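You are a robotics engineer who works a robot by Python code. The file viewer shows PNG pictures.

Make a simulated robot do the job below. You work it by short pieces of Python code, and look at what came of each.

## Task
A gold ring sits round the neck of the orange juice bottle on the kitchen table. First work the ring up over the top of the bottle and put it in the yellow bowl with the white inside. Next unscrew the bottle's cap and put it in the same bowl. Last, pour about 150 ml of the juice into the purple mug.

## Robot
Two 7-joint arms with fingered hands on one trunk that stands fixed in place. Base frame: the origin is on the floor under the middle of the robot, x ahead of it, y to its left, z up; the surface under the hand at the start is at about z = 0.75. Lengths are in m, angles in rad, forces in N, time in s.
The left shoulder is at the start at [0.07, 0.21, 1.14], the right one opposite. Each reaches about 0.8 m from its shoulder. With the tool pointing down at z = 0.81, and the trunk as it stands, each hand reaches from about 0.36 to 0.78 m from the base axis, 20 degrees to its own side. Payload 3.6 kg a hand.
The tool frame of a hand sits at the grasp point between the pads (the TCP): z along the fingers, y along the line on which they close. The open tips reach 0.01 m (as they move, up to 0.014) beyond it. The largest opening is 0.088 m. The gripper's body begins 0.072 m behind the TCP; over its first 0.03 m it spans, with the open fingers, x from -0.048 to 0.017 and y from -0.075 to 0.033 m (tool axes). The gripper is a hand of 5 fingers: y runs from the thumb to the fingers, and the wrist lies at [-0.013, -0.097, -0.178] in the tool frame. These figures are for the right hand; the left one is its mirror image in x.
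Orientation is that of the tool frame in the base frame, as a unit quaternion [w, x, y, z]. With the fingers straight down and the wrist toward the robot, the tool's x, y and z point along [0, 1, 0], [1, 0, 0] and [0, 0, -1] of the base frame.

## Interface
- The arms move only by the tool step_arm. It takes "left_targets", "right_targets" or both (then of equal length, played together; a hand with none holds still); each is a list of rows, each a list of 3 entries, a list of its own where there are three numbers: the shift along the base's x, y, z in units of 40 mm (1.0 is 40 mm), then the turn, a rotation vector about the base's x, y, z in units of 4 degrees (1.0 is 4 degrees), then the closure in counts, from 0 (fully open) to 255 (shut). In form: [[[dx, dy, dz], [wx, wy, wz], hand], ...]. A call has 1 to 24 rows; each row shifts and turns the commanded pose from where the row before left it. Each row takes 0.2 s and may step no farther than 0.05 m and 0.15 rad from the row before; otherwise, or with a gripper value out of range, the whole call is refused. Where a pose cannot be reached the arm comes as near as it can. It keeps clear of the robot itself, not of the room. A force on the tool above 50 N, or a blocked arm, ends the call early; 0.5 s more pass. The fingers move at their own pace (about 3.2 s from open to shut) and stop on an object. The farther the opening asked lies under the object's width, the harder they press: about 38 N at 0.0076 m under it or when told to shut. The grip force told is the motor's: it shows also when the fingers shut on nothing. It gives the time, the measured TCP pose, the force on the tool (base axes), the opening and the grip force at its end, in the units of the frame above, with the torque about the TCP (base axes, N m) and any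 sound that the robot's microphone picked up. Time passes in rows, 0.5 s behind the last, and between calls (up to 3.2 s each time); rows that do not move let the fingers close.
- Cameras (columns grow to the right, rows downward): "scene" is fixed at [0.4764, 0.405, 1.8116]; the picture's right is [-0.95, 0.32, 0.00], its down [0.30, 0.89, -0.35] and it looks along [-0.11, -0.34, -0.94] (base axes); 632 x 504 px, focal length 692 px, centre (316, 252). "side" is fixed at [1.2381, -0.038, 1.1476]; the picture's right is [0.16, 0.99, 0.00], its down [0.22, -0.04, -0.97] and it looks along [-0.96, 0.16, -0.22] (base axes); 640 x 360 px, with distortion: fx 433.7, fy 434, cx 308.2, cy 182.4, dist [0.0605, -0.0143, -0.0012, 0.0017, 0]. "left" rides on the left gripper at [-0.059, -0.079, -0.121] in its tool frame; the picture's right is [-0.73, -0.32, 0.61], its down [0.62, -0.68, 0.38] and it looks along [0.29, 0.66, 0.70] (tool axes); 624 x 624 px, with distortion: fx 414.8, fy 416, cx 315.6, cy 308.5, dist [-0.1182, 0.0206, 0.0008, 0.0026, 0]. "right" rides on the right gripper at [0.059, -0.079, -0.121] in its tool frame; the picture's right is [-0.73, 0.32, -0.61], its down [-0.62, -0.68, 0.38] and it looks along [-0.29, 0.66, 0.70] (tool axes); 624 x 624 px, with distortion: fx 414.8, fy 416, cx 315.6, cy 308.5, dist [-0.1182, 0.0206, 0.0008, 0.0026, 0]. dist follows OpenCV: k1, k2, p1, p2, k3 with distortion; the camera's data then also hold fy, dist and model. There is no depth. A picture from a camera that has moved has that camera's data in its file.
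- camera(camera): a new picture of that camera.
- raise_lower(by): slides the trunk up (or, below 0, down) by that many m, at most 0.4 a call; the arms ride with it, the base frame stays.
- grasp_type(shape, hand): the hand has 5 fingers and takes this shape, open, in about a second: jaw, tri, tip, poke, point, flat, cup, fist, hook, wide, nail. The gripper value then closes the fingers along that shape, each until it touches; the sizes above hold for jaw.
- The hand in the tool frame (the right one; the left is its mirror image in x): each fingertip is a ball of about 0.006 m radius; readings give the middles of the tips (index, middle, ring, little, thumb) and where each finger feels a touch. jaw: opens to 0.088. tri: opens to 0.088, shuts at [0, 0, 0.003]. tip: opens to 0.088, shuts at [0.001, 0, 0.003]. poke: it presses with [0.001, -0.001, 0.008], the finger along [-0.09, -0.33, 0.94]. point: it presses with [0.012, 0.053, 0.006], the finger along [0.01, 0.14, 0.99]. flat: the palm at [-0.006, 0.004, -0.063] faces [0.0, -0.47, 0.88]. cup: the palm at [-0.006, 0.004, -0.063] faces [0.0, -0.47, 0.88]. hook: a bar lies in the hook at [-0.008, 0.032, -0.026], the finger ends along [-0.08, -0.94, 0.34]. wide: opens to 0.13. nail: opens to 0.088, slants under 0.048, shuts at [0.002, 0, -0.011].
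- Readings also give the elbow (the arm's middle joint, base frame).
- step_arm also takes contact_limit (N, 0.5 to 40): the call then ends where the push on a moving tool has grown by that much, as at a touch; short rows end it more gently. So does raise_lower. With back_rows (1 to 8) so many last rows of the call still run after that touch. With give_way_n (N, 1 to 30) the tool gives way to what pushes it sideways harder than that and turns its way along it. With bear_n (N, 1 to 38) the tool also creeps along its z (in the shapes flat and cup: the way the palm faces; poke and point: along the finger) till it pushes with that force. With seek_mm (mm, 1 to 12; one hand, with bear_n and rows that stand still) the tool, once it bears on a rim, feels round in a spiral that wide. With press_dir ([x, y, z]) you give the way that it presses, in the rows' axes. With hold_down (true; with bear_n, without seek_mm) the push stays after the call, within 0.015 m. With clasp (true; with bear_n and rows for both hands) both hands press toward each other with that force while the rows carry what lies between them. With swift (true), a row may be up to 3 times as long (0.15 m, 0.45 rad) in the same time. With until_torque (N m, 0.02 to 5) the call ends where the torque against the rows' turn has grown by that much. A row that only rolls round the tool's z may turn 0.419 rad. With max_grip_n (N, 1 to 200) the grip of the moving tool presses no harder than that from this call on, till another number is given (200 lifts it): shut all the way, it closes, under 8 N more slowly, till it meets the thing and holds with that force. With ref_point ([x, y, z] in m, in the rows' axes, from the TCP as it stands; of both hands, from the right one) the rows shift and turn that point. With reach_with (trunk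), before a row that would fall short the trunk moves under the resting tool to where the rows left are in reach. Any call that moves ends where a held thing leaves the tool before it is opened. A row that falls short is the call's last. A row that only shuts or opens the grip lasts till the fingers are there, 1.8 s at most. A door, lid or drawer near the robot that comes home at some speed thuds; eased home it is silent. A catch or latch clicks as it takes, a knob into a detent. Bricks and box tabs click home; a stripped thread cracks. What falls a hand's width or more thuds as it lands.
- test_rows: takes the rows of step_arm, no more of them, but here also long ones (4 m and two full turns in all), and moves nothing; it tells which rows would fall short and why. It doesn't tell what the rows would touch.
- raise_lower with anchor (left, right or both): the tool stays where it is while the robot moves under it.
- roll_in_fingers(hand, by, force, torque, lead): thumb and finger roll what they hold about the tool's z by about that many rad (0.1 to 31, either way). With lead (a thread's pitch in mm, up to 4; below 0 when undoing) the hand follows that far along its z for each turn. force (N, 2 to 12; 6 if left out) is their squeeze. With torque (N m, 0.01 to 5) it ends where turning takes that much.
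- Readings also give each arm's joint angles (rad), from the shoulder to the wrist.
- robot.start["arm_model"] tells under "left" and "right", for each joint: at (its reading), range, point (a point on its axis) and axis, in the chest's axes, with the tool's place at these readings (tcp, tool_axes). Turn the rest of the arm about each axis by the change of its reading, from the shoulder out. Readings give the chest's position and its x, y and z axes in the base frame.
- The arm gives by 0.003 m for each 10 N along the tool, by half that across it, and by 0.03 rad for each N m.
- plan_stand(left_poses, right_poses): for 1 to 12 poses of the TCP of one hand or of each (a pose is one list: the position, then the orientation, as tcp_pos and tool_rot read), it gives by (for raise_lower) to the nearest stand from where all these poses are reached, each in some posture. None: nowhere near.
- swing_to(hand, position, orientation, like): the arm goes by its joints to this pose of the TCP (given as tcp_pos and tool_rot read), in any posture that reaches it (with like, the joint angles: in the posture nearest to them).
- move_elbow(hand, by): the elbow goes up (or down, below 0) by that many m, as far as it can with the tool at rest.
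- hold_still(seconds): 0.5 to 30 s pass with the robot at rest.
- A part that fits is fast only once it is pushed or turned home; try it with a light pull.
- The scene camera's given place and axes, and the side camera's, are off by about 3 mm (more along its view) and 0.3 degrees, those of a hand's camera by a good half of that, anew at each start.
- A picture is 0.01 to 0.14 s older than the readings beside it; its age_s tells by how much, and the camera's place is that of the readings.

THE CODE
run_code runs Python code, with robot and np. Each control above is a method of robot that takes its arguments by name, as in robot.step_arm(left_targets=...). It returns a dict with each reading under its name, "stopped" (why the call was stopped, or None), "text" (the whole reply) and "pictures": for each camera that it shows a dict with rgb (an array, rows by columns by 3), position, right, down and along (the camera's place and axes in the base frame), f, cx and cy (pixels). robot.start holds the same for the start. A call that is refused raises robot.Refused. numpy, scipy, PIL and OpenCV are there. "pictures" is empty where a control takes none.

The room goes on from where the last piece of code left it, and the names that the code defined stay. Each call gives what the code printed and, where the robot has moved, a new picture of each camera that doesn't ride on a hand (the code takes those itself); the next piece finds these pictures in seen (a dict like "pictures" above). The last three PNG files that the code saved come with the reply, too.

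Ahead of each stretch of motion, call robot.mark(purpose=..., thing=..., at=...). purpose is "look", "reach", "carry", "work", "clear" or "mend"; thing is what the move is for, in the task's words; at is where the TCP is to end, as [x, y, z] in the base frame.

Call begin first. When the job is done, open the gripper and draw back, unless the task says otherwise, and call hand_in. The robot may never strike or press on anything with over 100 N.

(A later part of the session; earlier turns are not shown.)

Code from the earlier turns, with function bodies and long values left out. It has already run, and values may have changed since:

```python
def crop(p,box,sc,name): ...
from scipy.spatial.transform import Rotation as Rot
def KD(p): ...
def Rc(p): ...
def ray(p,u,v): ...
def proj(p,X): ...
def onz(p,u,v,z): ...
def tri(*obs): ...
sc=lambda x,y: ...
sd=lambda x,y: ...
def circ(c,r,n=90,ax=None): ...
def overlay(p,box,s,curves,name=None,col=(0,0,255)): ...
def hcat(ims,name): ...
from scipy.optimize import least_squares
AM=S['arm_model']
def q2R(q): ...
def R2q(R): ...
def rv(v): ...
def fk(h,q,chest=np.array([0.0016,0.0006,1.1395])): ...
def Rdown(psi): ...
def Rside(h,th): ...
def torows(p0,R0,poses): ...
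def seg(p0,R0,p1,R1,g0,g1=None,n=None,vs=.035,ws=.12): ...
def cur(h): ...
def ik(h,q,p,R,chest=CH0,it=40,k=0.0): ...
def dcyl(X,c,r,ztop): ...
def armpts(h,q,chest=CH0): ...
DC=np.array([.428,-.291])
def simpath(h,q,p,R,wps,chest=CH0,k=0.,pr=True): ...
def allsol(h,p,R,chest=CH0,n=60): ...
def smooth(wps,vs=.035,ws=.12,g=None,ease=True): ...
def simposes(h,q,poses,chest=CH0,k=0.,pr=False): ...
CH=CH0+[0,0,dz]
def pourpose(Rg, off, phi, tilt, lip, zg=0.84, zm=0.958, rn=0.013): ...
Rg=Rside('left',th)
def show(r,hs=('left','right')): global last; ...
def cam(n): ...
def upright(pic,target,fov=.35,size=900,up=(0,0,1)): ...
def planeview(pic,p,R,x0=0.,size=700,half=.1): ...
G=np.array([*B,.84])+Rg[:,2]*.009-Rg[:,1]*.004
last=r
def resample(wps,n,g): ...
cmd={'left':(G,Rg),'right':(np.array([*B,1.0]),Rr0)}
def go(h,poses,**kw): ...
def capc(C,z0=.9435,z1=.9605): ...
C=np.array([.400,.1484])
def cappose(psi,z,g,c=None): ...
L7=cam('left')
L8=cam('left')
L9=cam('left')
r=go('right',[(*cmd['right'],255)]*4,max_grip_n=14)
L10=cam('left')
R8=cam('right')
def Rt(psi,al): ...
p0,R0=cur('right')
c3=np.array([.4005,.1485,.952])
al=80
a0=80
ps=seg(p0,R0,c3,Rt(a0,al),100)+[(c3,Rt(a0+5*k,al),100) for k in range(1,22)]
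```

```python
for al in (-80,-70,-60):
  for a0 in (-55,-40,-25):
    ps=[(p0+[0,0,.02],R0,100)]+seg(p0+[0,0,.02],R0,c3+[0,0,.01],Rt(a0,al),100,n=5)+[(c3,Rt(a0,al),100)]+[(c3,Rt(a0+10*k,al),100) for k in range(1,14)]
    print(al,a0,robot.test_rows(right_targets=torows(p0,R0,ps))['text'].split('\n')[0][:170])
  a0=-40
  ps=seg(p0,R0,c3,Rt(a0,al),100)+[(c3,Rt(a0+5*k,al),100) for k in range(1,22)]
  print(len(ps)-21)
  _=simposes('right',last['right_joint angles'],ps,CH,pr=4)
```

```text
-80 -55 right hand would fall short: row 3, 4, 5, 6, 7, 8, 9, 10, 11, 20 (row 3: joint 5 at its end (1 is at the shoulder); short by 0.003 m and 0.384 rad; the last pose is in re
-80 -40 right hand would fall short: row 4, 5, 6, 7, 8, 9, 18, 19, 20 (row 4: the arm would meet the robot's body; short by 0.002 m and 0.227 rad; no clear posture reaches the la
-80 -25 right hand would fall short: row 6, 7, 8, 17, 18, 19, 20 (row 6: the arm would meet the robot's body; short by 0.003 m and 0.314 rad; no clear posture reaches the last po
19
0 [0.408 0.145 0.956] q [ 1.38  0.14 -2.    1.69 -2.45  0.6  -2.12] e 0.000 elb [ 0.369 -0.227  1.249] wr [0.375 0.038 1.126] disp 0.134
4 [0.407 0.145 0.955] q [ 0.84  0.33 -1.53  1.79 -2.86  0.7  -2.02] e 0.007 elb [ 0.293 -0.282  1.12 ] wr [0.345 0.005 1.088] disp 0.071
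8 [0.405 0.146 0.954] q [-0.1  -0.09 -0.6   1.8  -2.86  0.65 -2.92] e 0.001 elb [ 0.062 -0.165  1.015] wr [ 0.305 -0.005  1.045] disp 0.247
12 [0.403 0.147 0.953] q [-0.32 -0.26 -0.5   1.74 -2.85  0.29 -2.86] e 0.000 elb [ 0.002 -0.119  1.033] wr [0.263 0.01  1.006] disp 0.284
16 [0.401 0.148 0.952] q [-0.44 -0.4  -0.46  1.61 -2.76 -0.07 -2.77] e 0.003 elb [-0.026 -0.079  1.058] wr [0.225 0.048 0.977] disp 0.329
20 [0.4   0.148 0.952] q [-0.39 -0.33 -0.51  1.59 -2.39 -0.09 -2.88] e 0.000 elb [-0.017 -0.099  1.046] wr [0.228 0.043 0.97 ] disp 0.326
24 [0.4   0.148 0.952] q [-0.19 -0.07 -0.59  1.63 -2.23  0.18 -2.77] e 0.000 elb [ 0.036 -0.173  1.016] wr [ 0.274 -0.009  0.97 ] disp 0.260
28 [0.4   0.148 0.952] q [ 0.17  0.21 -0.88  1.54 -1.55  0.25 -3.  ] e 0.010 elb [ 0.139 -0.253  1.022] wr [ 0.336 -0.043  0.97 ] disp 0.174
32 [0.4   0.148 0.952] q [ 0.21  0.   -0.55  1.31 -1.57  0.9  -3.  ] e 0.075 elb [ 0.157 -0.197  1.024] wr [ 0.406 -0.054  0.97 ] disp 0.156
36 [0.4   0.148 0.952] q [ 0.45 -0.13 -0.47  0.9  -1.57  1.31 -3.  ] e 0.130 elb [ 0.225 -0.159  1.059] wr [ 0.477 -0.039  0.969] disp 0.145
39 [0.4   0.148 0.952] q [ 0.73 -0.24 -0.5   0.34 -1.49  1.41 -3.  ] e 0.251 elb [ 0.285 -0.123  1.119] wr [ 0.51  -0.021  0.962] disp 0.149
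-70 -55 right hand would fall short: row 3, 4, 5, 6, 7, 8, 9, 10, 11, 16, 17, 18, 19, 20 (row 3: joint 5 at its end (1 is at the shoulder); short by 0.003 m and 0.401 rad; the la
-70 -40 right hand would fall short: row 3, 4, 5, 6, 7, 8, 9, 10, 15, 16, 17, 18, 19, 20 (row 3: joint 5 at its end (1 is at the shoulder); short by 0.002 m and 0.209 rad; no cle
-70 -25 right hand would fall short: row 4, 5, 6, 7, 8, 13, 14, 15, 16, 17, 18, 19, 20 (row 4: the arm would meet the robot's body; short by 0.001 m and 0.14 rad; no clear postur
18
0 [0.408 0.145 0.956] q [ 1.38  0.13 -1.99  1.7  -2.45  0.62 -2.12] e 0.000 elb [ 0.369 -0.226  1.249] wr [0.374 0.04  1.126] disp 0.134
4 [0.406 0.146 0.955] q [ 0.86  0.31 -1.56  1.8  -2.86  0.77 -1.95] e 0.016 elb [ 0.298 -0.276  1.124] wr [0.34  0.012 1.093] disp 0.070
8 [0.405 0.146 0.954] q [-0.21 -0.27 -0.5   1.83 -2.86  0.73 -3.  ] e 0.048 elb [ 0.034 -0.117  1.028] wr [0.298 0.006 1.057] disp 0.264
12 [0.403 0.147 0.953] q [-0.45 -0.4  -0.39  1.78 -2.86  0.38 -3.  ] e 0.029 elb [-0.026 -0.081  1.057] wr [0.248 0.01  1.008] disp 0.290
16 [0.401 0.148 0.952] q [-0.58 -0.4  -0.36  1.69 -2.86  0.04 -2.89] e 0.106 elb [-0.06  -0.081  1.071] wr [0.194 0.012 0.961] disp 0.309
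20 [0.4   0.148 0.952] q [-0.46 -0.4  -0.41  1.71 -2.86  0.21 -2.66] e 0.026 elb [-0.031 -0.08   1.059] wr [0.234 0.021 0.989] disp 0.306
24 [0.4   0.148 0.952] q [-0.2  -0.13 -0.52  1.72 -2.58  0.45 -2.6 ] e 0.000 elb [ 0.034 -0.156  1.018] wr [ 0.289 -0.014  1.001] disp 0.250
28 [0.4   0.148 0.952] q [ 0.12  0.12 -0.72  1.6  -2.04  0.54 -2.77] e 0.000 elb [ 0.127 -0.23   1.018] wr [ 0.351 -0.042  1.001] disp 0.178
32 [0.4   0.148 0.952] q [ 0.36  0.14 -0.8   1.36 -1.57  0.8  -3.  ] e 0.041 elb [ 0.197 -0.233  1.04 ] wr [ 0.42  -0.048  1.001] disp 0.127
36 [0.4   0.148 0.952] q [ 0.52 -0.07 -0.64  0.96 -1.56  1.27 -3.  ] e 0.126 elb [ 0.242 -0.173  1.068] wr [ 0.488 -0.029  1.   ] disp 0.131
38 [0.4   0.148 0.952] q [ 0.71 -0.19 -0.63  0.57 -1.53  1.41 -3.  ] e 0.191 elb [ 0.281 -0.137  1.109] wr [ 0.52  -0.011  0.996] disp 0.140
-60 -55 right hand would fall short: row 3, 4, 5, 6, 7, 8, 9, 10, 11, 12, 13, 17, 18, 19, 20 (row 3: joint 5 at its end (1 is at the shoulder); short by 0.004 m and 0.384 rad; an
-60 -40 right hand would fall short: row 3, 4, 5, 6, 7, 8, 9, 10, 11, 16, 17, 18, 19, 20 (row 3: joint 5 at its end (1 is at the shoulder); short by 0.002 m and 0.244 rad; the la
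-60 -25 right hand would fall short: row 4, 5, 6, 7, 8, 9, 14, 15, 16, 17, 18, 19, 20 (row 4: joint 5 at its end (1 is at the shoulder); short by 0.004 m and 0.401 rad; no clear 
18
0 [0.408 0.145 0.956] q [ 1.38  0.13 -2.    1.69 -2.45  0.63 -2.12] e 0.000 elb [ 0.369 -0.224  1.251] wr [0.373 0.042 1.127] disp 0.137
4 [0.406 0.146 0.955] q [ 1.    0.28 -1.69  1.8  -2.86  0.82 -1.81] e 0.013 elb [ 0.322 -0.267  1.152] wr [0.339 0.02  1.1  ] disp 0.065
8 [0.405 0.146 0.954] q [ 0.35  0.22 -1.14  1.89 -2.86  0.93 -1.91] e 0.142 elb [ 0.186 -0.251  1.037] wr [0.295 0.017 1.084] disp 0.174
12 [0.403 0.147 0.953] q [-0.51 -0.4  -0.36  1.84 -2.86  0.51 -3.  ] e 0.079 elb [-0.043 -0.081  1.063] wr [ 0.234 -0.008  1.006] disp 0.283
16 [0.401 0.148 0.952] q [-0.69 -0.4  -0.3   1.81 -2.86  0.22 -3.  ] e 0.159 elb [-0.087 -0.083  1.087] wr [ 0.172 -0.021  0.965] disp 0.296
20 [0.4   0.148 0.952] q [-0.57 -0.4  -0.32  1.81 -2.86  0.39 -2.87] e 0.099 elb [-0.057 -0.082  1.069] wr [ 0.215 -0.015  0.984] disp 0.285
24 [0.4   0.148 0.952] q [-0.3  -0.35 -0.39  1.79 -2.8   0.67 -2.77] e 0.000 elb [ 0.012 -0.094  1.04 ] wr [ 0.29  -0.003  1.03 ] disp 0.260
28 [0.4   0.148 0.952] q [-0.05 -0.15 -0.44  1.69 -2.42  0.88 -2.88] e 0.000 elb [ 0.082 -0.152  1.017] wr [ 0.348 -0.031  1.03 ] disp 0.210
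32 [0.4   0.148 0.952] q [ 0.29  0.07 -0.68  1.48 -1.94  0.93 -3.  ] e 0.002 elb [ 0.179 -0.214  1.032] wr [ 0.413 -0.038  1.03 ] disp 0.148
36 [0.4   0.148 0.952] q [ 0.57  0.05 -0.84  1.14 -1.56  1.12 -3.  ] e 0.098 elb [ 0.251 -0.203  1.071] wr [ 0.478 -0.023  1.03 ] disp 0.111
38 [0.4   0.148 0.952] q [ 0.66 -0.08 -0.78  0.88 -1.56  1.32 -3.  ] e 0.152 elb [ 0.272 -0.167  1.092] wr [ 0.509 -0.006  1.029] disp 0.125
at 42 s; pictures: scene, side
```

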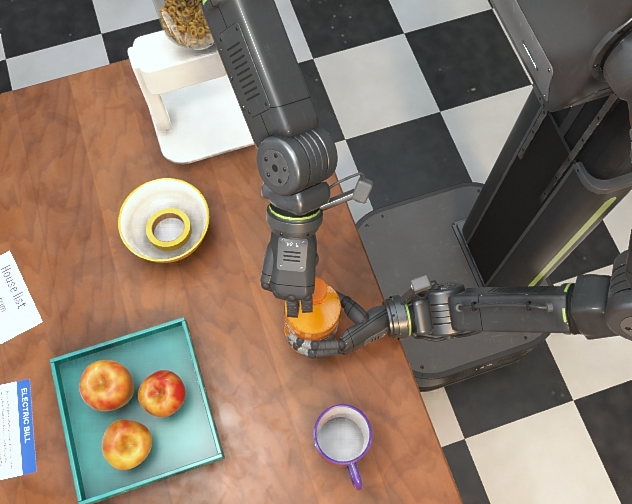

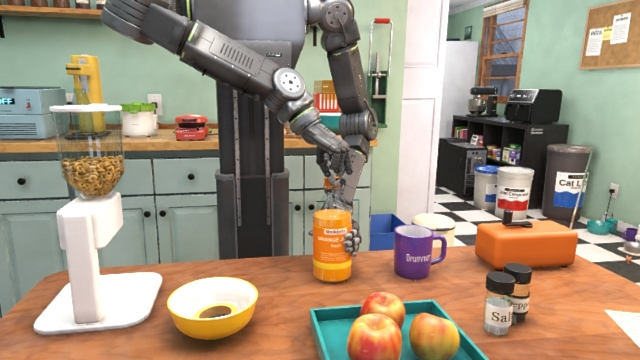

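```python
for al in (-75,-65,-55):
  a0=-5
  ps=seg(p0,R0,c3,Rt(45,al*.7),100)+seg(c3,Rt(45,al*.7),c3,Rt(a0,al),100);n0=len(ps)
  ps+=[(c3,Rt(a0+5*k,al),100) for k in range(1,20)]
  print(al,n0)
  _=simposes('right',last['right_joint angles'],ps,CH,pr=3)
  for a0 in (-10,5):
    ps=[(c3+[0,0,.02],Rt(45,al*.7),100),(c3,Rt(a0,al),100)]+[(c3,Rt(a0+10*k,al),100) for k in range(1,12)]
    print(al,a0,robot.test_rows(right_targets=torows(p0,R0,ps))['text'].split('\n')[0][:170])
```

```text
-75 17
0 [0.408 0.145 0.956] q [ 1.44  0.1  -2.05  1.64 -2.24  0.51 -2.25] e 0.000 elb [ 0.373 -0.217  1.267] wr [0.39  0.041 1.129] disp 0.150
3 [0.405 0.146 0.954] q [ 1.43  0.14 -2.1   1.57 -1.89  0.24 -2.35] e 0.000 elb [ 0.371 -0.23   1.262] wr [0.416 0.014 1.108] disp 0.131
6 [0.402 0.148 0.953] q [ 1.21  0.25 -1.89  1.48 -1.24  0.27 -2.97] e 0.000 elb [ 0.35  -0.261  1.204] wr [ 0.433 -0.011  1.076] disp 0.071
9 [0.4   0.148 0.952] q [ 0.8   0.33 -1.44  1.48 -1.47  0.42 -2.91] e 0.000 elb [ 0.288 -0.283  1.115] wr [ 0.42  -0.033  1.041] disp 0.056
12 [0.4   0.148 0.952] q [ 0.52  0.36 -1.24  1.61 -2.22  0.25 -2.23] e 0.000 elb [ 0.225 -0.293  1.067] wr [ 0.363 -0.041  1.015] disp 0.106
15 [0.4   0.148 0.952] q [ 0.06  0.16 -0.83  1.67 -2.66  0.27 -2.11] e 0.000 elb [ 0.107 -0.239  1.015] wr [ 0.306 -0.027  0.992] disp 0.208
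18 [0.4   0.148 0.952] q [ 0.18  0.25 -0.96  1.63 -2.52  0.18 -2.07] e 0.000 elb [ 0.14  -0.263  1.024] wr [ 0.319 -0.034  0.986] disp 0.180
21 [0.4   0.148 0.952] q [ 0.77  0.38 -1.62  1.5  -2.16 -0.15 -1.89] e 0.000 elb [ 0.273 -0.298  1.106] wr [ 0.369 -0.049  0.986] disp 0.069
24 [0.4   0.148 0.952] q [ 1.15  0.22 -2.13  1.3  -2.28 -0.52 -1.42] e 0.000 elb [ 0.341 -0.253  1.181] wr [ 0.422 -0.05   0.986] disp 0.044
27 [0.4   0.148 0.952] q [ 1.23  0.03 -2.35  1.01 -2.45 -0.86 -1.12] e 0.000 elb [ 0.353 -0.198  1.2  ] wr [ 0.472 -0.038  0.986] disp 0.082
30 [0.4   0.148 0.952] q [ 1.14 -0.19 -2.48  0.51 -2.6  -1.28 -0.89] e 0.000 elb [ 0.329 -0.135  1.174] wr [ 0.518 -0.013  0.986] disp 0.127
33 [0.4   0.148 0.952] q [ 1.03 -0.35 -2.55  0.11 -2.72 -1.41 -0.77] e 0.068 elb [ 0.3   -0.091  1.154] wr [0.535 0.009 1.012] disp 0.166
35 [0.4   0.148 0.952] q [ 1.07 -0.37 -2.57  0.11 -2.76 -1.41 -0.78] e 0.111 elb [ 0.302 -0.084  1.163] wr [0.54  0.024 1.031] disp 0.176
-75 -10 right hand would fall short: row 11, 12, 13 (row 11: joint 5, 6 at its end (1 is at the shoulder); short by 0.002 m and 0.209 rad; no clear posture reaches the last pose 
-75 5 right hand would fall short: row 9, 10, 11, 12, 13 (row 9: joint 5, 6 at its end (1 is at the shoulder); short by 0.002 m and 0.122 rad; no clear posture reaches the last
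-65 16
0 [0.408 0.145 0.956] q [ 1.44  0.1  -2.05  1.64 -2.25  0.52 -2.24] e 0.000 elb [ 0.372 -0.217  1.266] wr [0.389 0.042 1.129] disp 0.149
3 [0.405 0.146 0.954] q [ 1.4   0.16 -2.06  1.58 -1.99  0.3  -2.28] e 0.000 elb [ 0.369 -0.235  1.254] wr [0.412 0.016 1.109] disp 0.125
6 [0.402 0.148 0.953] q [ 1.28  0.23 -1.99  1.51 -1.35  0.19 -2.77] e 0.000 elb [ 0.358 -0.255  1.223] wr [ 0.426 -0.009  1.079] disp 0.086
9 [0.4   0.148 0.952] q [ 1.45  0.13 -2.35  1.6  -1.05 -0.33 -2.62] e 0.000 elb [ 0.371 -0.231  1.262] wr [ 0.394 -0.027  1.053] disp 0.110
12 [0.4   0.148 0.952] q [ 1.41  0.1  -2.42  1.71 -0.67 -0.73 -2.78] e 0.000 elb [ 0.369 -0.222  1.25 ] wr [ 0.341 -0.028  1.033] disp 0.106
15 [0.4   0.148 0.952] q [ 1.27  0.09 -2.35  1.76 -0.5  -1.08 -2.83] e 0.000 elb [ 0.356 -0.218  1.209] wr [ 0.289 -0.009  1.016] disp 0.097
18 [0.4   0.148 0.952] q [ 1.33  0.13 -2.38  1.69 -0.77 -0.78 -2.66] e 0.000 elb [ 0.362 -0.232  1.227] wr [ 0.334 -0.032  1.016] disp 0.088
21 [0.4   0.148 0.952] q [ 1.34  0.17 -2.35  1.55 -1.29 -0.51 -2.27] e 0.000 elb [ 0.362 -0.242  1.23 ] wr [ 0.383 -0.043  1.016] disp 0.077
24 [0.4   0.148 0.952] q [ 1.42  0.03 -2.5   1.35 -1.87 -0.62 -1.63] e 0.000 elb [ 0.369 -0.204  1.251] wr [ 0.433 -0.041  1.016] disp 0.105
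27 [0.4   0.148 0.952] q [ 1.39 -0.08 -2.57  1.07 -2.29 -0.85 -1.23] e 0.000 elb [ 0.364 -0.171  1.242] wr [ 0.481 -0.026  1.016] disp 0.124
30 [0.4   0.148 0.952] q [ 1.25 -0.21 -2.57  0.63 -2.61 -1.19 -0.98] e 0.000 elb [ 0.344 -0.131  1.205] wr [0.524 0.001 1.016] disp 0.143
33 [0.4   0.148 0.952] q [ 1.15 -0.33 -2.55  0.28 -2.8  -1.35 -0.89] e 0.070 elb [ 0.319 -0.095  1.181] wr [0.542 0.026 1.035] disp 0.170
34 [0.4   0.148 0.952] q [ 1.17 -0.35 -2.55  0.28 -2.83 -1.34 -0.9 ] e 0.091 elb [ 0.32  -0.092  1.186] wr [0.544 0.033 1.045] disp 0.176
-65 -10 right hand would fall short: row 11, 12, 13 (row 11: joint 5, 6 at its end (1 is at the shoulder); short by 0.001 m and 0.07 rad; no clear posture reaches the last pose f
-65 5 right hand would fall short: row 10, 11, 12, 13 (row 10: joint 5, 6 at its end (1 is at the shoulder); short by 0.001 m and 0.157 rad; no clear posture reaches the last p
-55 15
0 [0.408 0.145 0.956] q [ 1.43  0.1  -2.04  1.65 -2.26  0.53 -2.23] e 0.000 elb [ 0.372 -0.217  1.265] wr [0.388 0.042 1.13 ] disp 0.149
3 [0.404 0.147 0.954] q [ 1.37  0.17 -2.02  1.6  -2.08  0.36 -2.21] e 0.000 elb [ 0.367 -0.238  1.247] wr [0.407 0.018 1.111] disp 0.120
6 [0.4   0.148 0.952] q [ 1.34  0.2  -2.07  1.55 -1.77  0.14 -2.27] e 0.000 elb [ 0.364 -0.248  1.237] wr [ 0.417 -0.005  1.083] disp 0.099
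9 [0.4   0.148 0.952] q [ 0.84  0.36 -1.53  1.7  -2.59  0.49 -1.77] e 0.000 elb [ 0.291 -0.292  1.121] wr [ 0.37  -0.016  1.067] disp 0.064
12 [0.4   0.148 0.952] q [ 0.16  0.15 -0.87  1.79 -2.86  0.72 -2.07] e 0.012 elb [ 0.136 -0.234  1.02 ] wr [ 0.321 -0.009  1.052] disp 0.199
15 [0.4   0.148 0.952] q [-0.26 -0.37 -0.38  1.8  -2.84  0.8  -2.82] e 0.000 elb [ 0.024 -0.09   1.04 ] wr [ 0.304 -0.004  1.044] disp 0.252
18 [0.4   0.148 0.952] q [-0.08 -0.23 -0.39  1.72 -2.57  0.97 -2.92] e 0.000 elb [ 0.074 -0.129  1.023] wr [ 0.346 -0.024  1.044] disp 0.219
21 [0.4   0.148 0.952] q [ 0.13 -0.09 -0.48  1.58 -2.28  1.06 -3.  ] e 0.000 elb [ 0.135 -0.169  1.022] wr [ 0.393 -0.032  1.044] disp 0.185
24 [0.4   0.148 0.952] q [ 0.54  0.18 -0.97  1.39 -1.69  0.86 -3.  ] e 0.019 elb [ 0.241 -0.242  1.066] wr [ 0.44  -0.028  1.044] disp 0.100
27 [0.4   0.148 0.952] q [ 0.64  0.04 -0.91  1.11 -1.56  1.15 -3.  ] e 0.110 elb [ 0.266 -0.2    1.083] wr [ 0.487 -0.011  1.043] disp 0.107
30 [0.4   0.148 0.952] q [ 0.79 -0.17 -0.83  0.65 -1.56  1.41 -3.  ] e 0.209 elb [ 0.296 -0.137  1.125] wr [0.53  0.017 1.04 ] disp 0.138
33 [0.4   0.148 0.952] q [ 0.92 -0.32 -0.83  0.23 -1.51  1.41 -3.  ] e 0.348 elb [ 0.308 -0.093  1.164] wr [0.536 0.028 1.026] disp 0.169
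-55 -10 right hand would fall short: row 2, 3, 8, 9, 10, 11, 12, 13 (row 2: the arm would meet the robot's body; short by 0.006 m and 0.279 rad; no clear posture reaches the last
-55 5 right hand would fall short: row 7, 8, 9, 10, 11, 12, 13 (row 7: joint 7 at its end (1 is at the shoulder); short by 0.001 m and 0.209 rad; no clear posture reaches the l
at 42 s; pictures: scene, side
```

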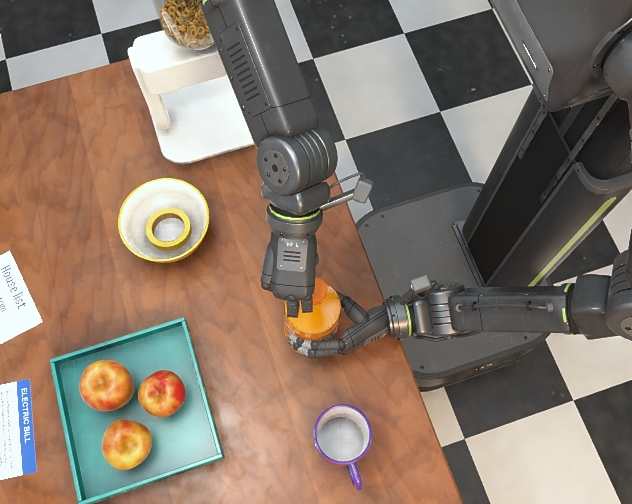

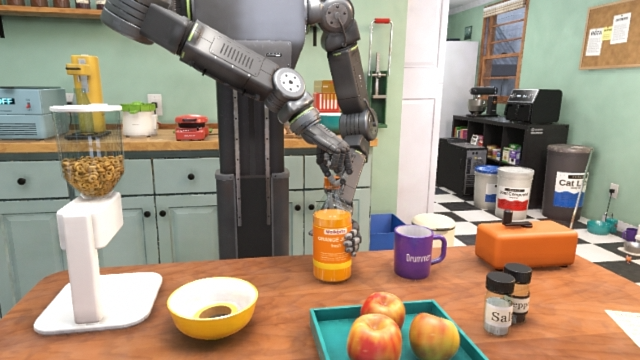

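```python
CH=np.array(last['chest position'])
def ikfix(h,q0,p,R,j,val,chest):
    lim=np.array(AM[h]['range'])
    def f(q):
        pt,Rq,_,_=fk(h,q,chest);return np.r_[(pt-p)*10,Rot.from_matrix(R@Rq.T).as_rotvec()*3,(q[j]-val)*.1]
    s=least_squares(f,np.clip(q0,lim[:,0]+1e-3,lim[:,1]-1e-3),bounds=(lim[:,0],lim[:,1]));return s.x,np.linalg.norm(s.fun[:6])
for al in (-75,-70):
  for j3 in (-2.5,-2.35):
    q=np.array([1.27,0.09,-2.35,1.76,-0.5,-1.08,-2.83])
    for psi in (-10,0,15,30,45,60):
        q,e=ikfix('right',q,c3,Rt(psi,al),2,j3,CH);X,pts=armpts('right',q,CH)
        print(al,j3,psi,q.round(2),'%.3f'%e,pts[3].round(3),'disp %.3f'%dcyl(X,DC,.057,1.107))
al=-73;Rs=Rt(0,al);ppre=c3-Rs[:,2]*.04+[0,0,.025]
qs,e=ikfix('right',[1.27,0.09,-2.35,1.76,-0.5,-1.08,-2.83],ppre,Rs,2,-2.5,CH);print(qs,e,ppre)
qa,e=ik('right',last['right_joint angles'],p0+[0,0,.04],R0,CH)
for a in np.linspace(0,1,11):
    q=qa+(qs-qa)*a;pt,Rq,pts,_=fk('right',q,CH);X,_=armpts('right',q,CH)
    hp=np.array([[0,.05,.003],[0,-.05,.003],[-.036,.02,-.03],[-.01,.02,-.025]])@Rq.T+pt
    print(pt.round(3),'cap dist %.3f'%dcyl(hp,c3[:2],.0155,.961),'disp %.3f'%dcyl(X,DC,.057,1.107))
```

```text
-75 -2.5 -10 [ 1.26 -0.03 -2.5   1.68 -0.57 -1.29 -2.52] 0.000 [ 0.353 -0.182  1.207] disp 0.118
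-75 -2.5 0 [ 1.29  0.03 -2.5   1.65 -0.76 -1.1  -2.45] 0.000 [ 0.357 -0.202  1.214] disp 0.103
-75 -2.5 15 [ 1.32  0.08 -2.5   1.54 -1.12 -0.86 -2.21] 0.000 [ 0.361 -0.216  1.223] disp 0.088
-75 -2.5 30 [ 1.33  0.07 -2.5   1.37 -1.62 -0.75 -1.78] 0.000 [ 0.362 -0.213  1.226] disp 0.084
-75 -2.5 45 [ 1.3  -0.   -2.5   1.11 -2.12 -0.85 -1.32] 0.000 [ 0.358 -0.193  1.218] disp 0.094
-75 -2.5 60 [ 1.2  -0.13 -2.5   0.71 -2.49 -1.14 -0.99] 0.000 [ 0.342 -0.154  1.192] disp 0.117
-75 -2.35 -10 [ 1.16  0.08 -2.35  1.68 -0.66 -1.2  -2.66] 0.000 [ 0.342 -0.215  1.18 ] disp 0.089
-75 -2.35 0 [ 1.19  0.14 -2.35  1.65 -0.83 -1.   -2.57] 0.000 [ 0.346 -0.232  1.19 ] disp 0.079
-75 -2.35 15 [ 1.23  0.17 -2.35  1.54 -1.2  -0.74 -2.28] 0.000 [ 0.351 -0.243  1.202] disp 0.067
-75 -2.35 30 [ 1.25  0.15 -2.35  1.37 -1.77 -0.64 -1.75] 0.000 [ 0.354 -0.235  1.208] disp 0.065
-75 -2.35 45 [ 1.24  0.07 -2.35  1.11 -2.32 -0.78 -1.24] 0.000 [ 0.353 -0.21   1.204] disp 0.077
-75 -2.35 60 [ 1.16 -0.09 -2.35  0.71 -2.66 -1.1  -0.93] 0.000 [ 0.34  -0.163  1.184] disp 0.107
-70 -2.5 -10 [ 1.31 -0.05 -2.5   1.72 -0.47 -1.27 -2.59] 0.000 [ 0.358 -0.178  1.221] disp 0.128
-70 -2.5 0 [ 1.33  0.02 -2.5   1.69 -0.65 -1.08 -2.54] 0.000 [ 0.362 -0.198  1.228] disp 0.112
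-70 -2.5 15 [ 1.36  0.07 -2.5   1.59 -1.01 -0.81 -2.33] 0.000 [ 0.365 -0.215  1.237] disp 0.096
-70 -2.5 30 [ 1.37  0.07 -2.5   1.43 -1.54 -0.68 -1.89] 0.000 [ 0.366 -0.214  1.24 ] disp 0.092
-70 -2.5 45 [ 1.35  0.01 -2.5   1.18 -2.11 -0.76 -1.38] 0.000 [ 0.363 -0.195  1.233] disp 0.100
-70 -2.5 60 [ 1.27 -0.11 -2.5   0.83 -2.49 -1.03 -1.05] 0.000 [ 0.352 -0.161  1.211] disp 0.119
-70 -2.35 -10 [ 1.2   0.07 -2.35  1.72 -0.55 -1.19 -2.75] 0.000 [ 0.348 -0.212  1.193] disp 0.096
-70 -2.35 0 [ 1.23  0.13 -2.35  1.69 -0.71 -0.98 -2.69] 0.000 [ 0.352 -0.23   1.202] disp 0.085
-70 -2.35 15 [ 1.27  0.17 -2.35  1.59 -1.06 -0.69 -2.43] 0.000 [ 0.355 -0.243  1.214] disp 0.073
-70 -2.35 30 [ 1.3   0.16 -2.35  1.43 -1.68 -0.55 -1.88] 0.000 [ 0.358 -0.237  1.22 ] disp 0.070
-70 -2.35 45 [ 1.29  0.08 -2.35  1.18 -2.32 -0.68 -1.29] 0.000 [ 0.359 -0.214  1.217] disp 0.081
-70 -2.35 60 [ 1.23 -0.06 -2.35  0.83 -2.68 -0.99 -0.98] 0.000 [ 0.349 -0.173  1.201] disp 0.106
[ 1.4113  0.1617 -2.5     1.8636 -0.7416 -1.1029 -2.5254] 8.786008806933913e-15 [0.4005 0.1102 0.9887]
[0.409 0.144 0.996] cap dist 0.048 disp 0.186
[0.367 0.15  0.986] cap dist 0.041 disp 0.177
[0.333 0.157 0.984] cap dist 0.037 disp 0.167
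[0.308 0.164 0.989] cap dist 0.044 disp 0.157
[0.294 0.17  0.998] cap dist 0.055 disp 0.147
[0.292 0.175 1.008] cap dist 0.059 disp 0.137
[0.301 0.176 1.014] cap dist 0.054 disp 0.128
[0.32  0.172 1.016] cap dist 0.042 disp 0.118
[0.345 0.161 1.013] cap dist 0.029 disp 0.110
[0.373 0.14  1.003] cap dist 0.031 disp 0.101
[0.401 0.11  0.989] cap dist 0.053 disp 0.093
at 42 s; pictures: none, as the robot has not moved
```

```python
al=-70
for up in (0,.05,.08):
  ch=CH+[0,0,up]
  print('up',up,'left',ik('left',last['left_joint angles'],G,Rg,ch))
  for psi in (-10,0,15,30,45):
    q=np.array([1.27,0.09,-2.35,1.76,-0.8,-1.08,-2.5]);s=''
    for j3 in (-2.5,-2.35,-2.2,-2.05,-1.9,-1.7,-1.5):
        q,e=ikfix('right',q,c3,Rt(psi,al),2,j3,ch);X,pts=armpts('right',q,ch)
        s+=' | %.2f j6 %.2f j7 %.2f d %.3f%s'%(q[2],q[5],q[6],dcyl(X,DC,.057,1.107),'!' if e>.01 else '')
    print(psi,'j4 %.2f'%q[3],s)
```

```text
up 0 left (array([-0.227 ,  0.3549, -0.5977,  1.2769,  0.8   ,  0.7691,  1.1144]), np.float64(1.3267171238547212e-13))
-10 j4 1.72  | -2.50 j6 -1.27 j7 -2.59 d 0.128 | -2.35 j6 -1.19 j7 -2.75 d 0.096 | -2.20 j6 -1.10 j7 -2.89 d 0.075 | -2.07 j6 -1.03 j7 -3.00 d 0.070 | -2.07 j6 -1.03 j7 -3.00 d 0.070 | -2.07 j6 -1.03 j7 -3.00 d 0.070 | -2.07 j6 -1.03 j7 -3.00 d 0.070
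0 j4 1.69  | -2.50 j6 -1.08 j7 -2.54 d 0.112 | -2.35 j6 -0.98 j7 -2.69 d 0.085 | -2.20 j6 -0.88 j7 -2.82 d 0.067 | -2.05 j6 -0.78 j7 -2.96 d 0.063 | -2.00 j6 -0.75 j7 -3.00 d 0.065 | -2.00 j6 -0.75 j7 -3.00 d 0.065 | -1.99 j6 -0.75 j7 -3.00 d 0.065
15 j4 1.59  | -2.50 j6 -0.81 j7 -2.33 d 0.096 | -2.35 j6 -0.69 j7 -2.43 d 0.073 | -2.20 j6 -0.57 j7 -2.54 d 0.056 | -2.05 j6 -0.46 j7 -2.65 d 0.049 | -1.90 j6 -0.36 j7 -2.77 d 0.055 | -1.71 j6 -0.24 j7 -3.00 d 0.070 | -1.71 j6 -0.23 j7 -3.00 d 0.071
30 j4 1.43  | -2.50 j6 -0.68 j7 -1.89 d 0.092 | -2.35 j6 -0.55 j7 -1.88 d 0.070 | -2.20 j6 -0.44 j7 -1.83 d 0.053 | -2.05 j6 -0.34 j7 -1.72 d 0.042 | -1.90 j6 -0.26 j7 -1.49 d 0.041 | -1.76 j6 -0.21 j7 -1.14 d 0.047 | -1.76 j6 -0.21 j7 -1.14 d 0.047
45 j4 1.18  | -2.50 j6 -0.76 j7 -1.38 d 0.100 | -2.35 j6 -0.68 j7 -1.29 d 0.081 | -2.20 j6 -0.62 j7 -1.17 d 0.065 | -2.05 j6 -0.57 j7 -1.02 d 0.052 | -2.02 j6 -0.57 j7 -0.99 d 0.051 | -2.02 j6 -0.57 j7 -0.99 d 0.051 | -2.02 j6 -0.57 j7 -0.99 d 0.051
up 0.05 left (array([-0.0847,  0.2686, -0.691 ,  0.9055,  0.731 ,  0.9483,  1.2712]), np.float64(6.303584478808577e-08))
-10 j4 1.53  | -2.50 j6 -1.20 j7 -2.56 d 0.136 | -2.35 j6 -1.12 j7 -2.69 d 0.114 | -2.20 j6 -1.03 j7 -2.81 d 0.101 | -2.05 j6 -0.95 j7 -2.92 d 0.099 | -1.92 j6 -0.87 j7 -3.00 d 0.106 | -1.92 j6 -0.87 j7 -3.00 d 0.106 | -1.92 j6 -0.87 j7 -3.00 d 0.106
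0 j4 1.50  | -2.50 j6 -1.03 j7 -2.49 d 0.120 | -2.35 j6 -0.93 j7 -2.61 d 0.101 | -2.20 j6 -0.83 j7 -2.71 d 0.089 | -2.05 j6 -0.74 j7 -2.81 d 0.087 | -1.90 j6 -0.64 j7 -2.92 d 0.094 | -1.78 j6 -0.56 j7 -3.00 d 0.106 | -1.77 j6 -0.56 j7 -3.00 d 0.106
15 j4 1.39  | -2.50 j6 -0.80 j7 -2.24 d 0.104 | -2.35 j6 -0.68 j7 -2.31 d 0.087 | -2.20 j6 -0.58 j7 -2.37 d 0.075 | -2.05 j6 -0.47 j7 -2.41 d 0.070 | -1.90 j6 -0.37 j7 -2.45 d 0.073 | -1.70 j6 -0.23 j7 -2.45 d 0.087 | -1.50 j6 -0.10 j7 -2.27 d 0.105
30 j4 1.21  | -2.50 j6 -0.70 j7 -1.78 d 0.102 | -2.35 j6 -0.60 j7 -1.75 d 0.085 | -2.20 j6 -0.51 j7 -1.69 d 0.071 | -2.05 j6 -0.43 j7 -1.57 d 0.063 | -1.90 j6 -0.37 j7 -1.39 d 0.061 | -1.77 j6 -0.34 j7 -1.19 d 0.065 | -1.77 j6 -0.34 j7 -1.19 d 0.065
45 j4 0.93  | -2.50 j6 -0.83 j7 -1.31 d 0.110 | -2.35 j6 -0.77 j7 -1.23 d 0.097 | -2.20 j6 -0.73 j7 -1.14 d 0.085 | -2.05 j6 -0.70 j7 -1.04 d 0.077 | -2.04 j6 -0.70 j7 -1.03 d 0.076 | -2.04 j6 -0.70 j7 -1.03 d 0.076 | -2.04 j6 -0.70 j7 -1.03 d 0.076
up 0.08 left (array([ 0.0493,  0.1566, -0.7489,  0.5304,  0.6837,  1.1142,  1.4089]), np.float64(7.465524639832599e-05))
-10 j4 1.39  | -2.50 j6 -1.16 j7 -2.53 d 0.144 | -2.35 j6 -1.08 j7 -2.64 d 0.127 | -2.20 j6 -1.00 j7 -2.74 d 0.118 | -2.05 j6 -0.91 j7 -2.83 d 0.117 | -1.90 j6 -0.82 j7 -2.92 d 0.124 | -1.74 j6 -0.73 j7 -3.00 d 0.138 | -1.74 j6 -0.72 j7 -3.00 d 0.139
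0 j4 1.36  | -2.50 j6 -0.99 j7 -2.44 d 0.128 | -2.35 j6 -0.90 j7 -2.54 d 0.113 | -2.20 j6 -0.81 j7 -2.62 d 0.104 | -2.05 j6 -0.71 j7 -2.71 d 0.103 | -1.90 j6 -0.62 j7 -2.78 d 0.108 | -1.70 j6 -0.49 j7 -2.88 d 0.125 | -1.50 j6 -0.37 j7 -2.99 d 0.145
15 j4 1.25  | -2.50 j6 -0.79 j7 -2.17 d 0.113 | -2.35 j6 -0.69 j7 -2.21 d 0.098 | -2.20 j6 -0.59 j7 -2.24 d 0.088 | -2.05 j6 -0.49 j7 -2.25 d 0.084 | -1.90 j6 -0.39 j7 -2.24 d 0.086 | -1.70 j6 -0.27 j7 -2.14 d 0.097 | -1.50 j6 -0.17 j7 -1.80 d 0.114
30 j4 1.05  | -2.50 j6 -0.73 j7 -1.70 d 0.110 | -2.35 j6 -0.64 j7 -1.66 d 0.096 | -2.20 j6 -0.57 j7 -1.59 d 0.086 | -2.05 j6 -0.50 j7 -1.49 d 0.079 | -1.90 j6 -0.46 j7 -1.35 d 0.077 | -1.78 j6 -0.43 j7 -1.21 d 0.079 | -1.78 j6 -0.43 j7 -1.21 d 0.079
45 j4 0.71  | -2.50 j6 -0.90 j7 -1.23 d 0.121 | -2.35 j6 -0.86 j7 -1.18 d 0.112 | -2.20 j6 -0.83 j7 -1.11 d 0.104 | -2.06 j6 -0.81 j7 -1.04 d 0.098 | -2.06 j6 -0.81 j7 -1.04 d 0.098 | -2.06 j6 -0.81 j7 -1.04 d 0.098 | -2.06 j6 -0.81 j7 -1.04 d 0.098
at 42 s; pictures: none, as the robot has not moved
```

```python
al=-72;Rs=Rt(-3,al);ppre=c3-Rs[:,2]*.035+[0,0,.02]
robot.mark(purpose='mend',thing="bottle's cap",at=c3.tolist())
cmd['right']=cur('right');p0,R0=cmd['right']
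r=go('right',[(p0-R0[:,0]*.003,R0,150),(p0-R0[:,0]*.003,R0,130)],max_grip_n=200)
print(r['left_wrist_force'])
r=robot.raise_lower(by=.075,anchor='left');show(r)
L10=cam('left');overlay(L10,(0,0,624,624),1.3,capc(C),'c.png')
```

```text
t 43.1 stopped None chest [0.0042, 0.0012, 1.3217]
  right_tcp_pos [0.41, 0.144, 0.9541]
  right_tool_rot [0.0, 0.209, 0.978, 0.001]
  right_wrist_force [0.3, -0.5, 0.5]
  right_torque [0.0, -0.03, -0.03]
  right_opening 0.0437
  right_gripper_force 0.0
  right_shape tri
  right_fingertips [[0.0076, 0.0279, 0.0026], [-0.0082, 0.0281, 0.0032], [-0.0214, -0.0044, -0.0472], [-0.0302, -0.0069, -0.0536], [-0.0004, -0.0282, 0.0019]]
  right_joint angles [1.45, 0.08, -2.056, 1.665, -2.321, 0.583, -2.238]
  right_elbow [0.3752, -0.2105, 1.2718]
  right joints allow a turn about the tool's z of [1.571, -0.175]
[2.2, 1.8, 0.3]
t 44.8 stopped None chest [0.0022, 0.0007, 1.3931]
  left_tcp_pos [0.404, 0.1392, 0.8401]
  left_tool_rot [0.653, 0.274, 0.653, -0.268]
  left_wrist_force [0.9, -0.9, 0.7]
  left_torque [0.15, -0.07, -0.03]
  left_opening 0.0717
  left_gripper_force 38.1
  left_shape wide
  left_fingertips [[-0.0045, 0.0461, 0.0018], [0.009, 0.0431, 0.0044], [0.0231, 0.0439, 0.0018], [0.0345, 0.0475, -0.0159], [-0.0002, -0.0403, 0.0026]]
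  left_touch [[-0.0059, 0.0407, -0.0177], [0.0091, 0.0409, 0.0026], [0.0231, 0.041, 0.0024], [0.0375, 0.0332, -0.0318], [-0.0007, -0.035, -0.0181]]
  left_joint angles [-0.007, 0.204, -0.733, 0.684, 0.7, 1.058, 1.342]
  left_elbow [0.0898, 0.2518, 1.0886]
  right_tcp_pos [0.4097, 0.1434, 1.0291]
  right_tool_rot [0.0, 0.209, 0.978, 0.001]
  right_wrist_force [0.5, 0.3, 1.2]
  right_torque [-0.01, -0.01, -0.02]
  right_opening 0.0437
  right_gripper_force 0.1
  right_shape tri
  right_fingertips [[0.0076, 0.0279, 0.0026], [-0.0082, 0.0281, 0.0032], [-0.0214, -0.0059, -0.0466], [-0.0298, -0.0069, -0.052], [-0.0004, -0.0282, 0.0019]]
  right_joint angles [1.452, 0.08, -2.054, 1.67, -2.321, 0.588, -2.234]
  right_elbow [0.3726, -0.2087, 1.3439]
at 45 s; pictures: scene, side, c.png
```

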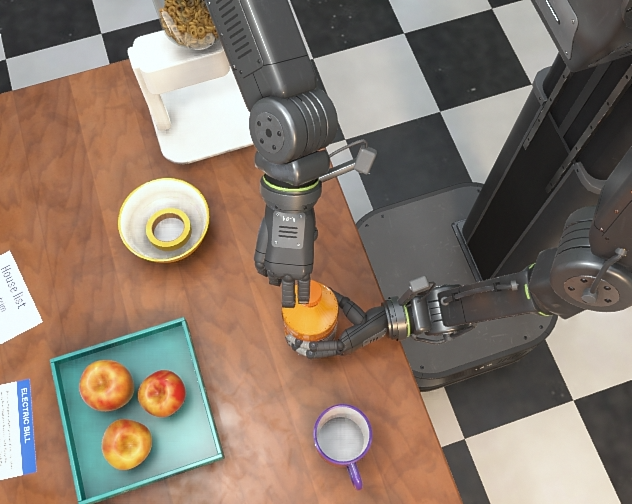

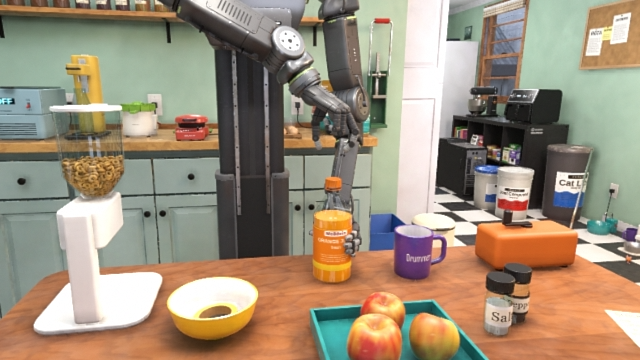

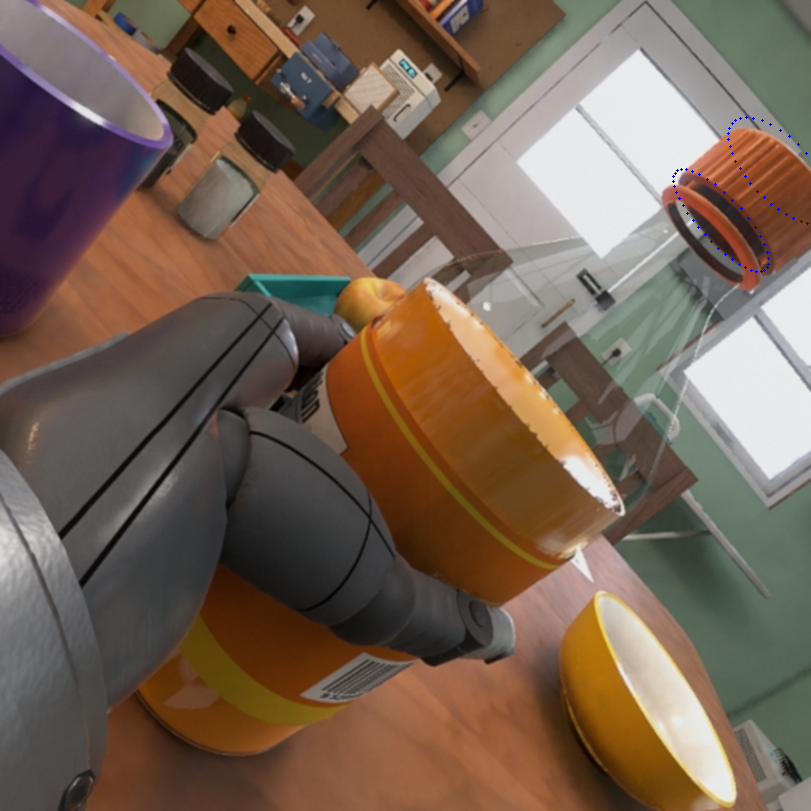

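```python
CH=np.array(last['chest position'])
a=overlay(seen['scene'],(285,270,335,320),12,capc(C)[:1]);b=overlay(seen['side'],(310,165,360,215),12,capc(C));hcat([a,b],'c.png')
qs,e=ikfix('right',[1.27,0.09,-2.35,1.5,-0.7,-1.08,-2.6],ppre,Rs,2,-2.4,CH);print(qs,e,ppre)
qa=np.array(last['right_joint angles']);ok=True
for a in np.linspace(0,1,11):
    q=qa+(qs-qa)*a;pt,Rq,pts,_=fk('right',q,CH);X,_=armpts('right',q,CH)
    hp=np.array([[0,.05,.003],[0,-.05,.003],[-.036,.02,-.03],[-.01,.02,-.025],[0,.05,-.02]])@Rq.T+pt
    d1=dcyl(hp,c3[:2],.0155,.961);d2=dcyl(X,DC,.057,1.107);ok&=(d1>.02 and d2>.08)
    print(pt.round(3),'cap dist %.3f disp %.3f'%(d1,d2))
if ok:
    r=robot.grasp_type(shape='tip',hand='right')
    r=robot.swing_to(hand='right',position=ppre.tolist(),orientation=R2q(Rs),like=qs.tolist());show(r,('right',))
    R9=cam('right');p,R=cur('right');tips=[np.array(r['right_fingertips'])[[0,4]]@R.T+p]
    overlay(R9,(0,0,624,624),2,capc(C)+tips,'a.png')
```

```text
[ 1.1266  0.1711 -2.4     1.602  -0.8515 -1.0379 -2.5729] 1.3347047774953202e-10 [0.3988 0.1153 0.9828]
[0.407 0.143 1.03 ] cap dist 0.074 disp 0.220
[0.369 0.15  1.016] cap dist 0.062 disp 0.205
[0.337 0.158 1.012] cap dist 0.064 disp 0.190
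[0.315 0.167 1.013] cap dist 0.062 disp 0.176
[0.303 0.175 1.019] cap dist 0.065 disp 0.163
[0.303 0.181 1.024] cap dist 0.066 disp 0.150
[0.312 0.183 1.027] cap dist 0.059 disp 0.137
[0.329 0.178 1.024] cap dist 0.046 disp 0.126
[0.352 0.166 1.016] cap dist 0.032 disp 0.115
[0.376 0.145 1.002] cap dist 0.028 disp 0.106
[0.399 0.115 0.983] cap dist 0.048 disp 0.099
t 48.7 stopped None chest [0.0032, 0.0005, 1.395]
  right_tcp_pos [0.3985, 0.1154, 0.9831]
  right_tool_rot [-0.405, 0.587, 0.558, 0.424]
  right_wrist_force [0.6, -0.1, 0.2]
  right_torque [0.01, 0.0, 0.0]
  right_opening 0.0858
  right_gripper_force 0.0
  right_shape tip
  right_fingertips [[-0.0004, 0.0483, 0.0015], [-0.0084, -0.0036, -0.0388], [-0.0214, -0.0059, -0.0466], [-0.0298, -0.0069, -0.052], [0.0005, -0.0502, 0.0005]]
  right_joint angles [1.103, 0.195, -2.365, 1.606, -0.873, -1.016, -2.601]
  right_elbow [0.3315, -0.2489, 1.2402]
at 49 s; pictures: scene, side, c.png, a.png
```

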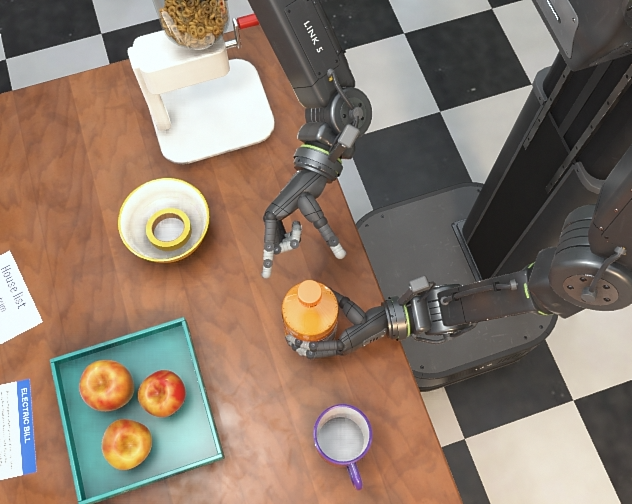

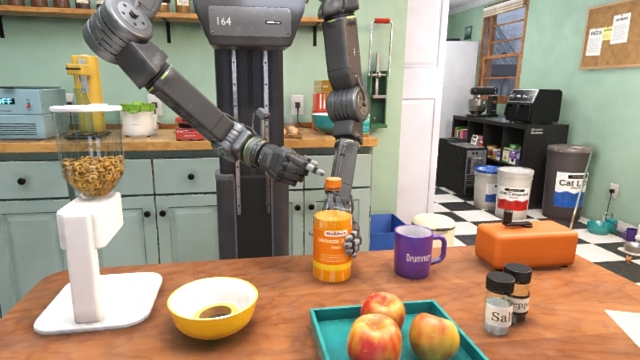

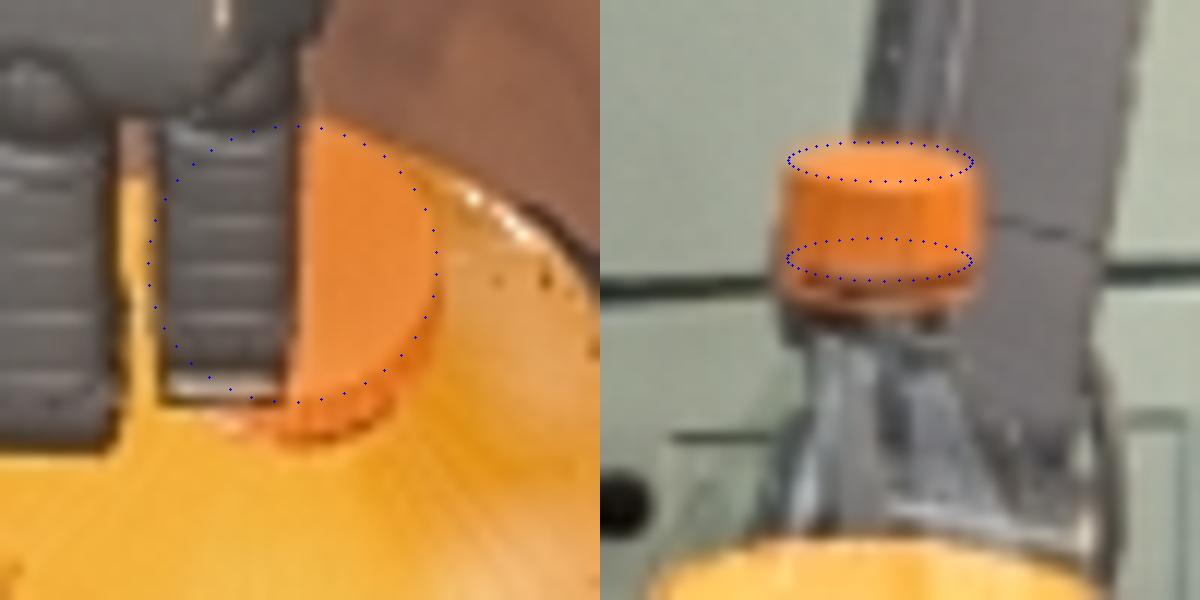

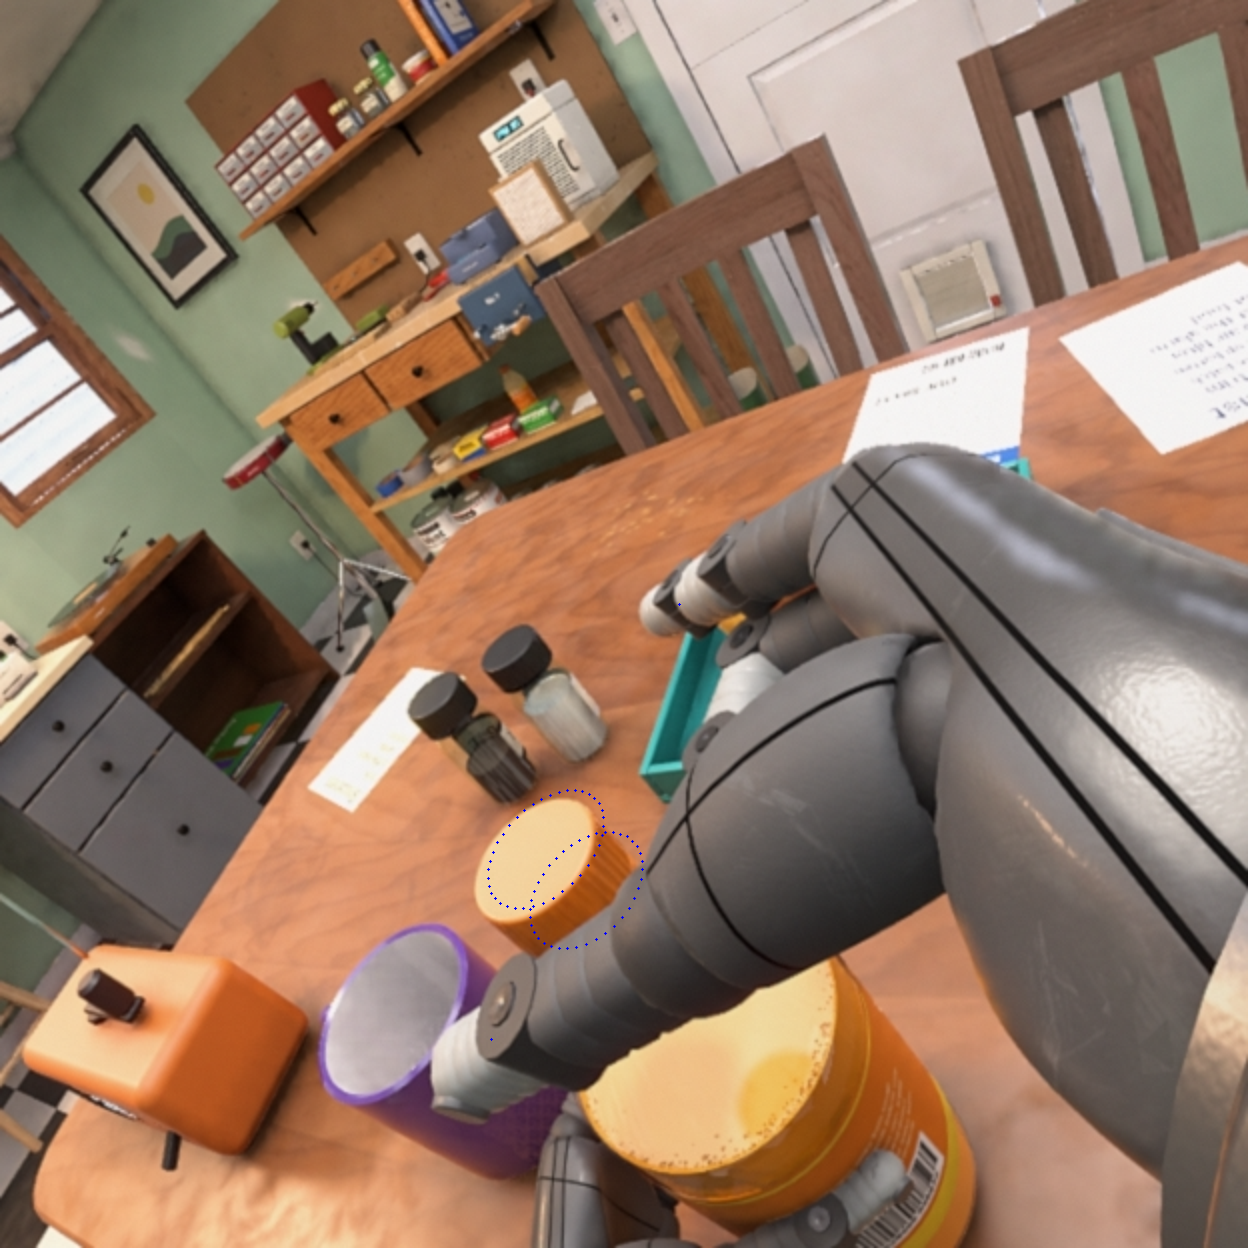

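```python
c3=np.array([.3995,.1483,.9523])
cmd['right']=(cur('right')[0],Rs)
pg=c3-Rs[:,2]*.0015
robot.mark(purpose='reach',thing="bottle's cap",at=pg.tolist())
p0=cmd['right'][0]
r=go('right',[(p0+(pg-p0)*f,Rs,g) for f,g in ((.15,30),(.4,60),(.65,80),(.85,100),(.96,115),(1,120))])
X,pts=armpts('right',r['right_joint angles'],np.array(r['chest position']));print('disp',dcyl(X,DC,.057,1.107))
L11=cam('left');R9=cam('right')
overlay(R9,(150,230,450,580),2.5,capc(C),'a.png');overlay(L11,(424,20,624,290),3,capc(C),'b.png')
hcat([overlay(cam('scene'),(260,240,360,340),7,[]),overlay(cam('side'),(290,145,370,225),9,[])],'c.png')
```

```text
t 50.5 stopped None chest [0.0031, 0.0006, 1.3953]
  right_tcp_pos [0.3996, 0.1479, 0.9522]
  right_tool_rot [-0.406, 0.586, 0.558, 0.424]
  right_wrist_force [0.6, -0.6, 0.5]
  right_torque [0.03, 0.0, 0.0]
  right_opening 0.0401
  right_gripper_force 0.0
  right_shape tip
  right_fingertips [[0.0009, 0.0258, 0.0045], [-0.0075, -0.0024, -0.0403], [-0.0211, -0.0066, -0.0463], [-0.0307, -0.0071, -0.0514], [-0.001, -0.0258, 0.0027]]
  right_joint angles [0.906, 0.164, -2.175, 1.4, -0.981, -0.866, -2.653]
  right_elbow [0.2992, -0.2344, 1.1931]
  right joints allow a turn about the tool's z of [1.571, -1.396]
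disp 0.10172241590572219
at 51 s; pictures: scene, side, a.png, b.png, c.png
```

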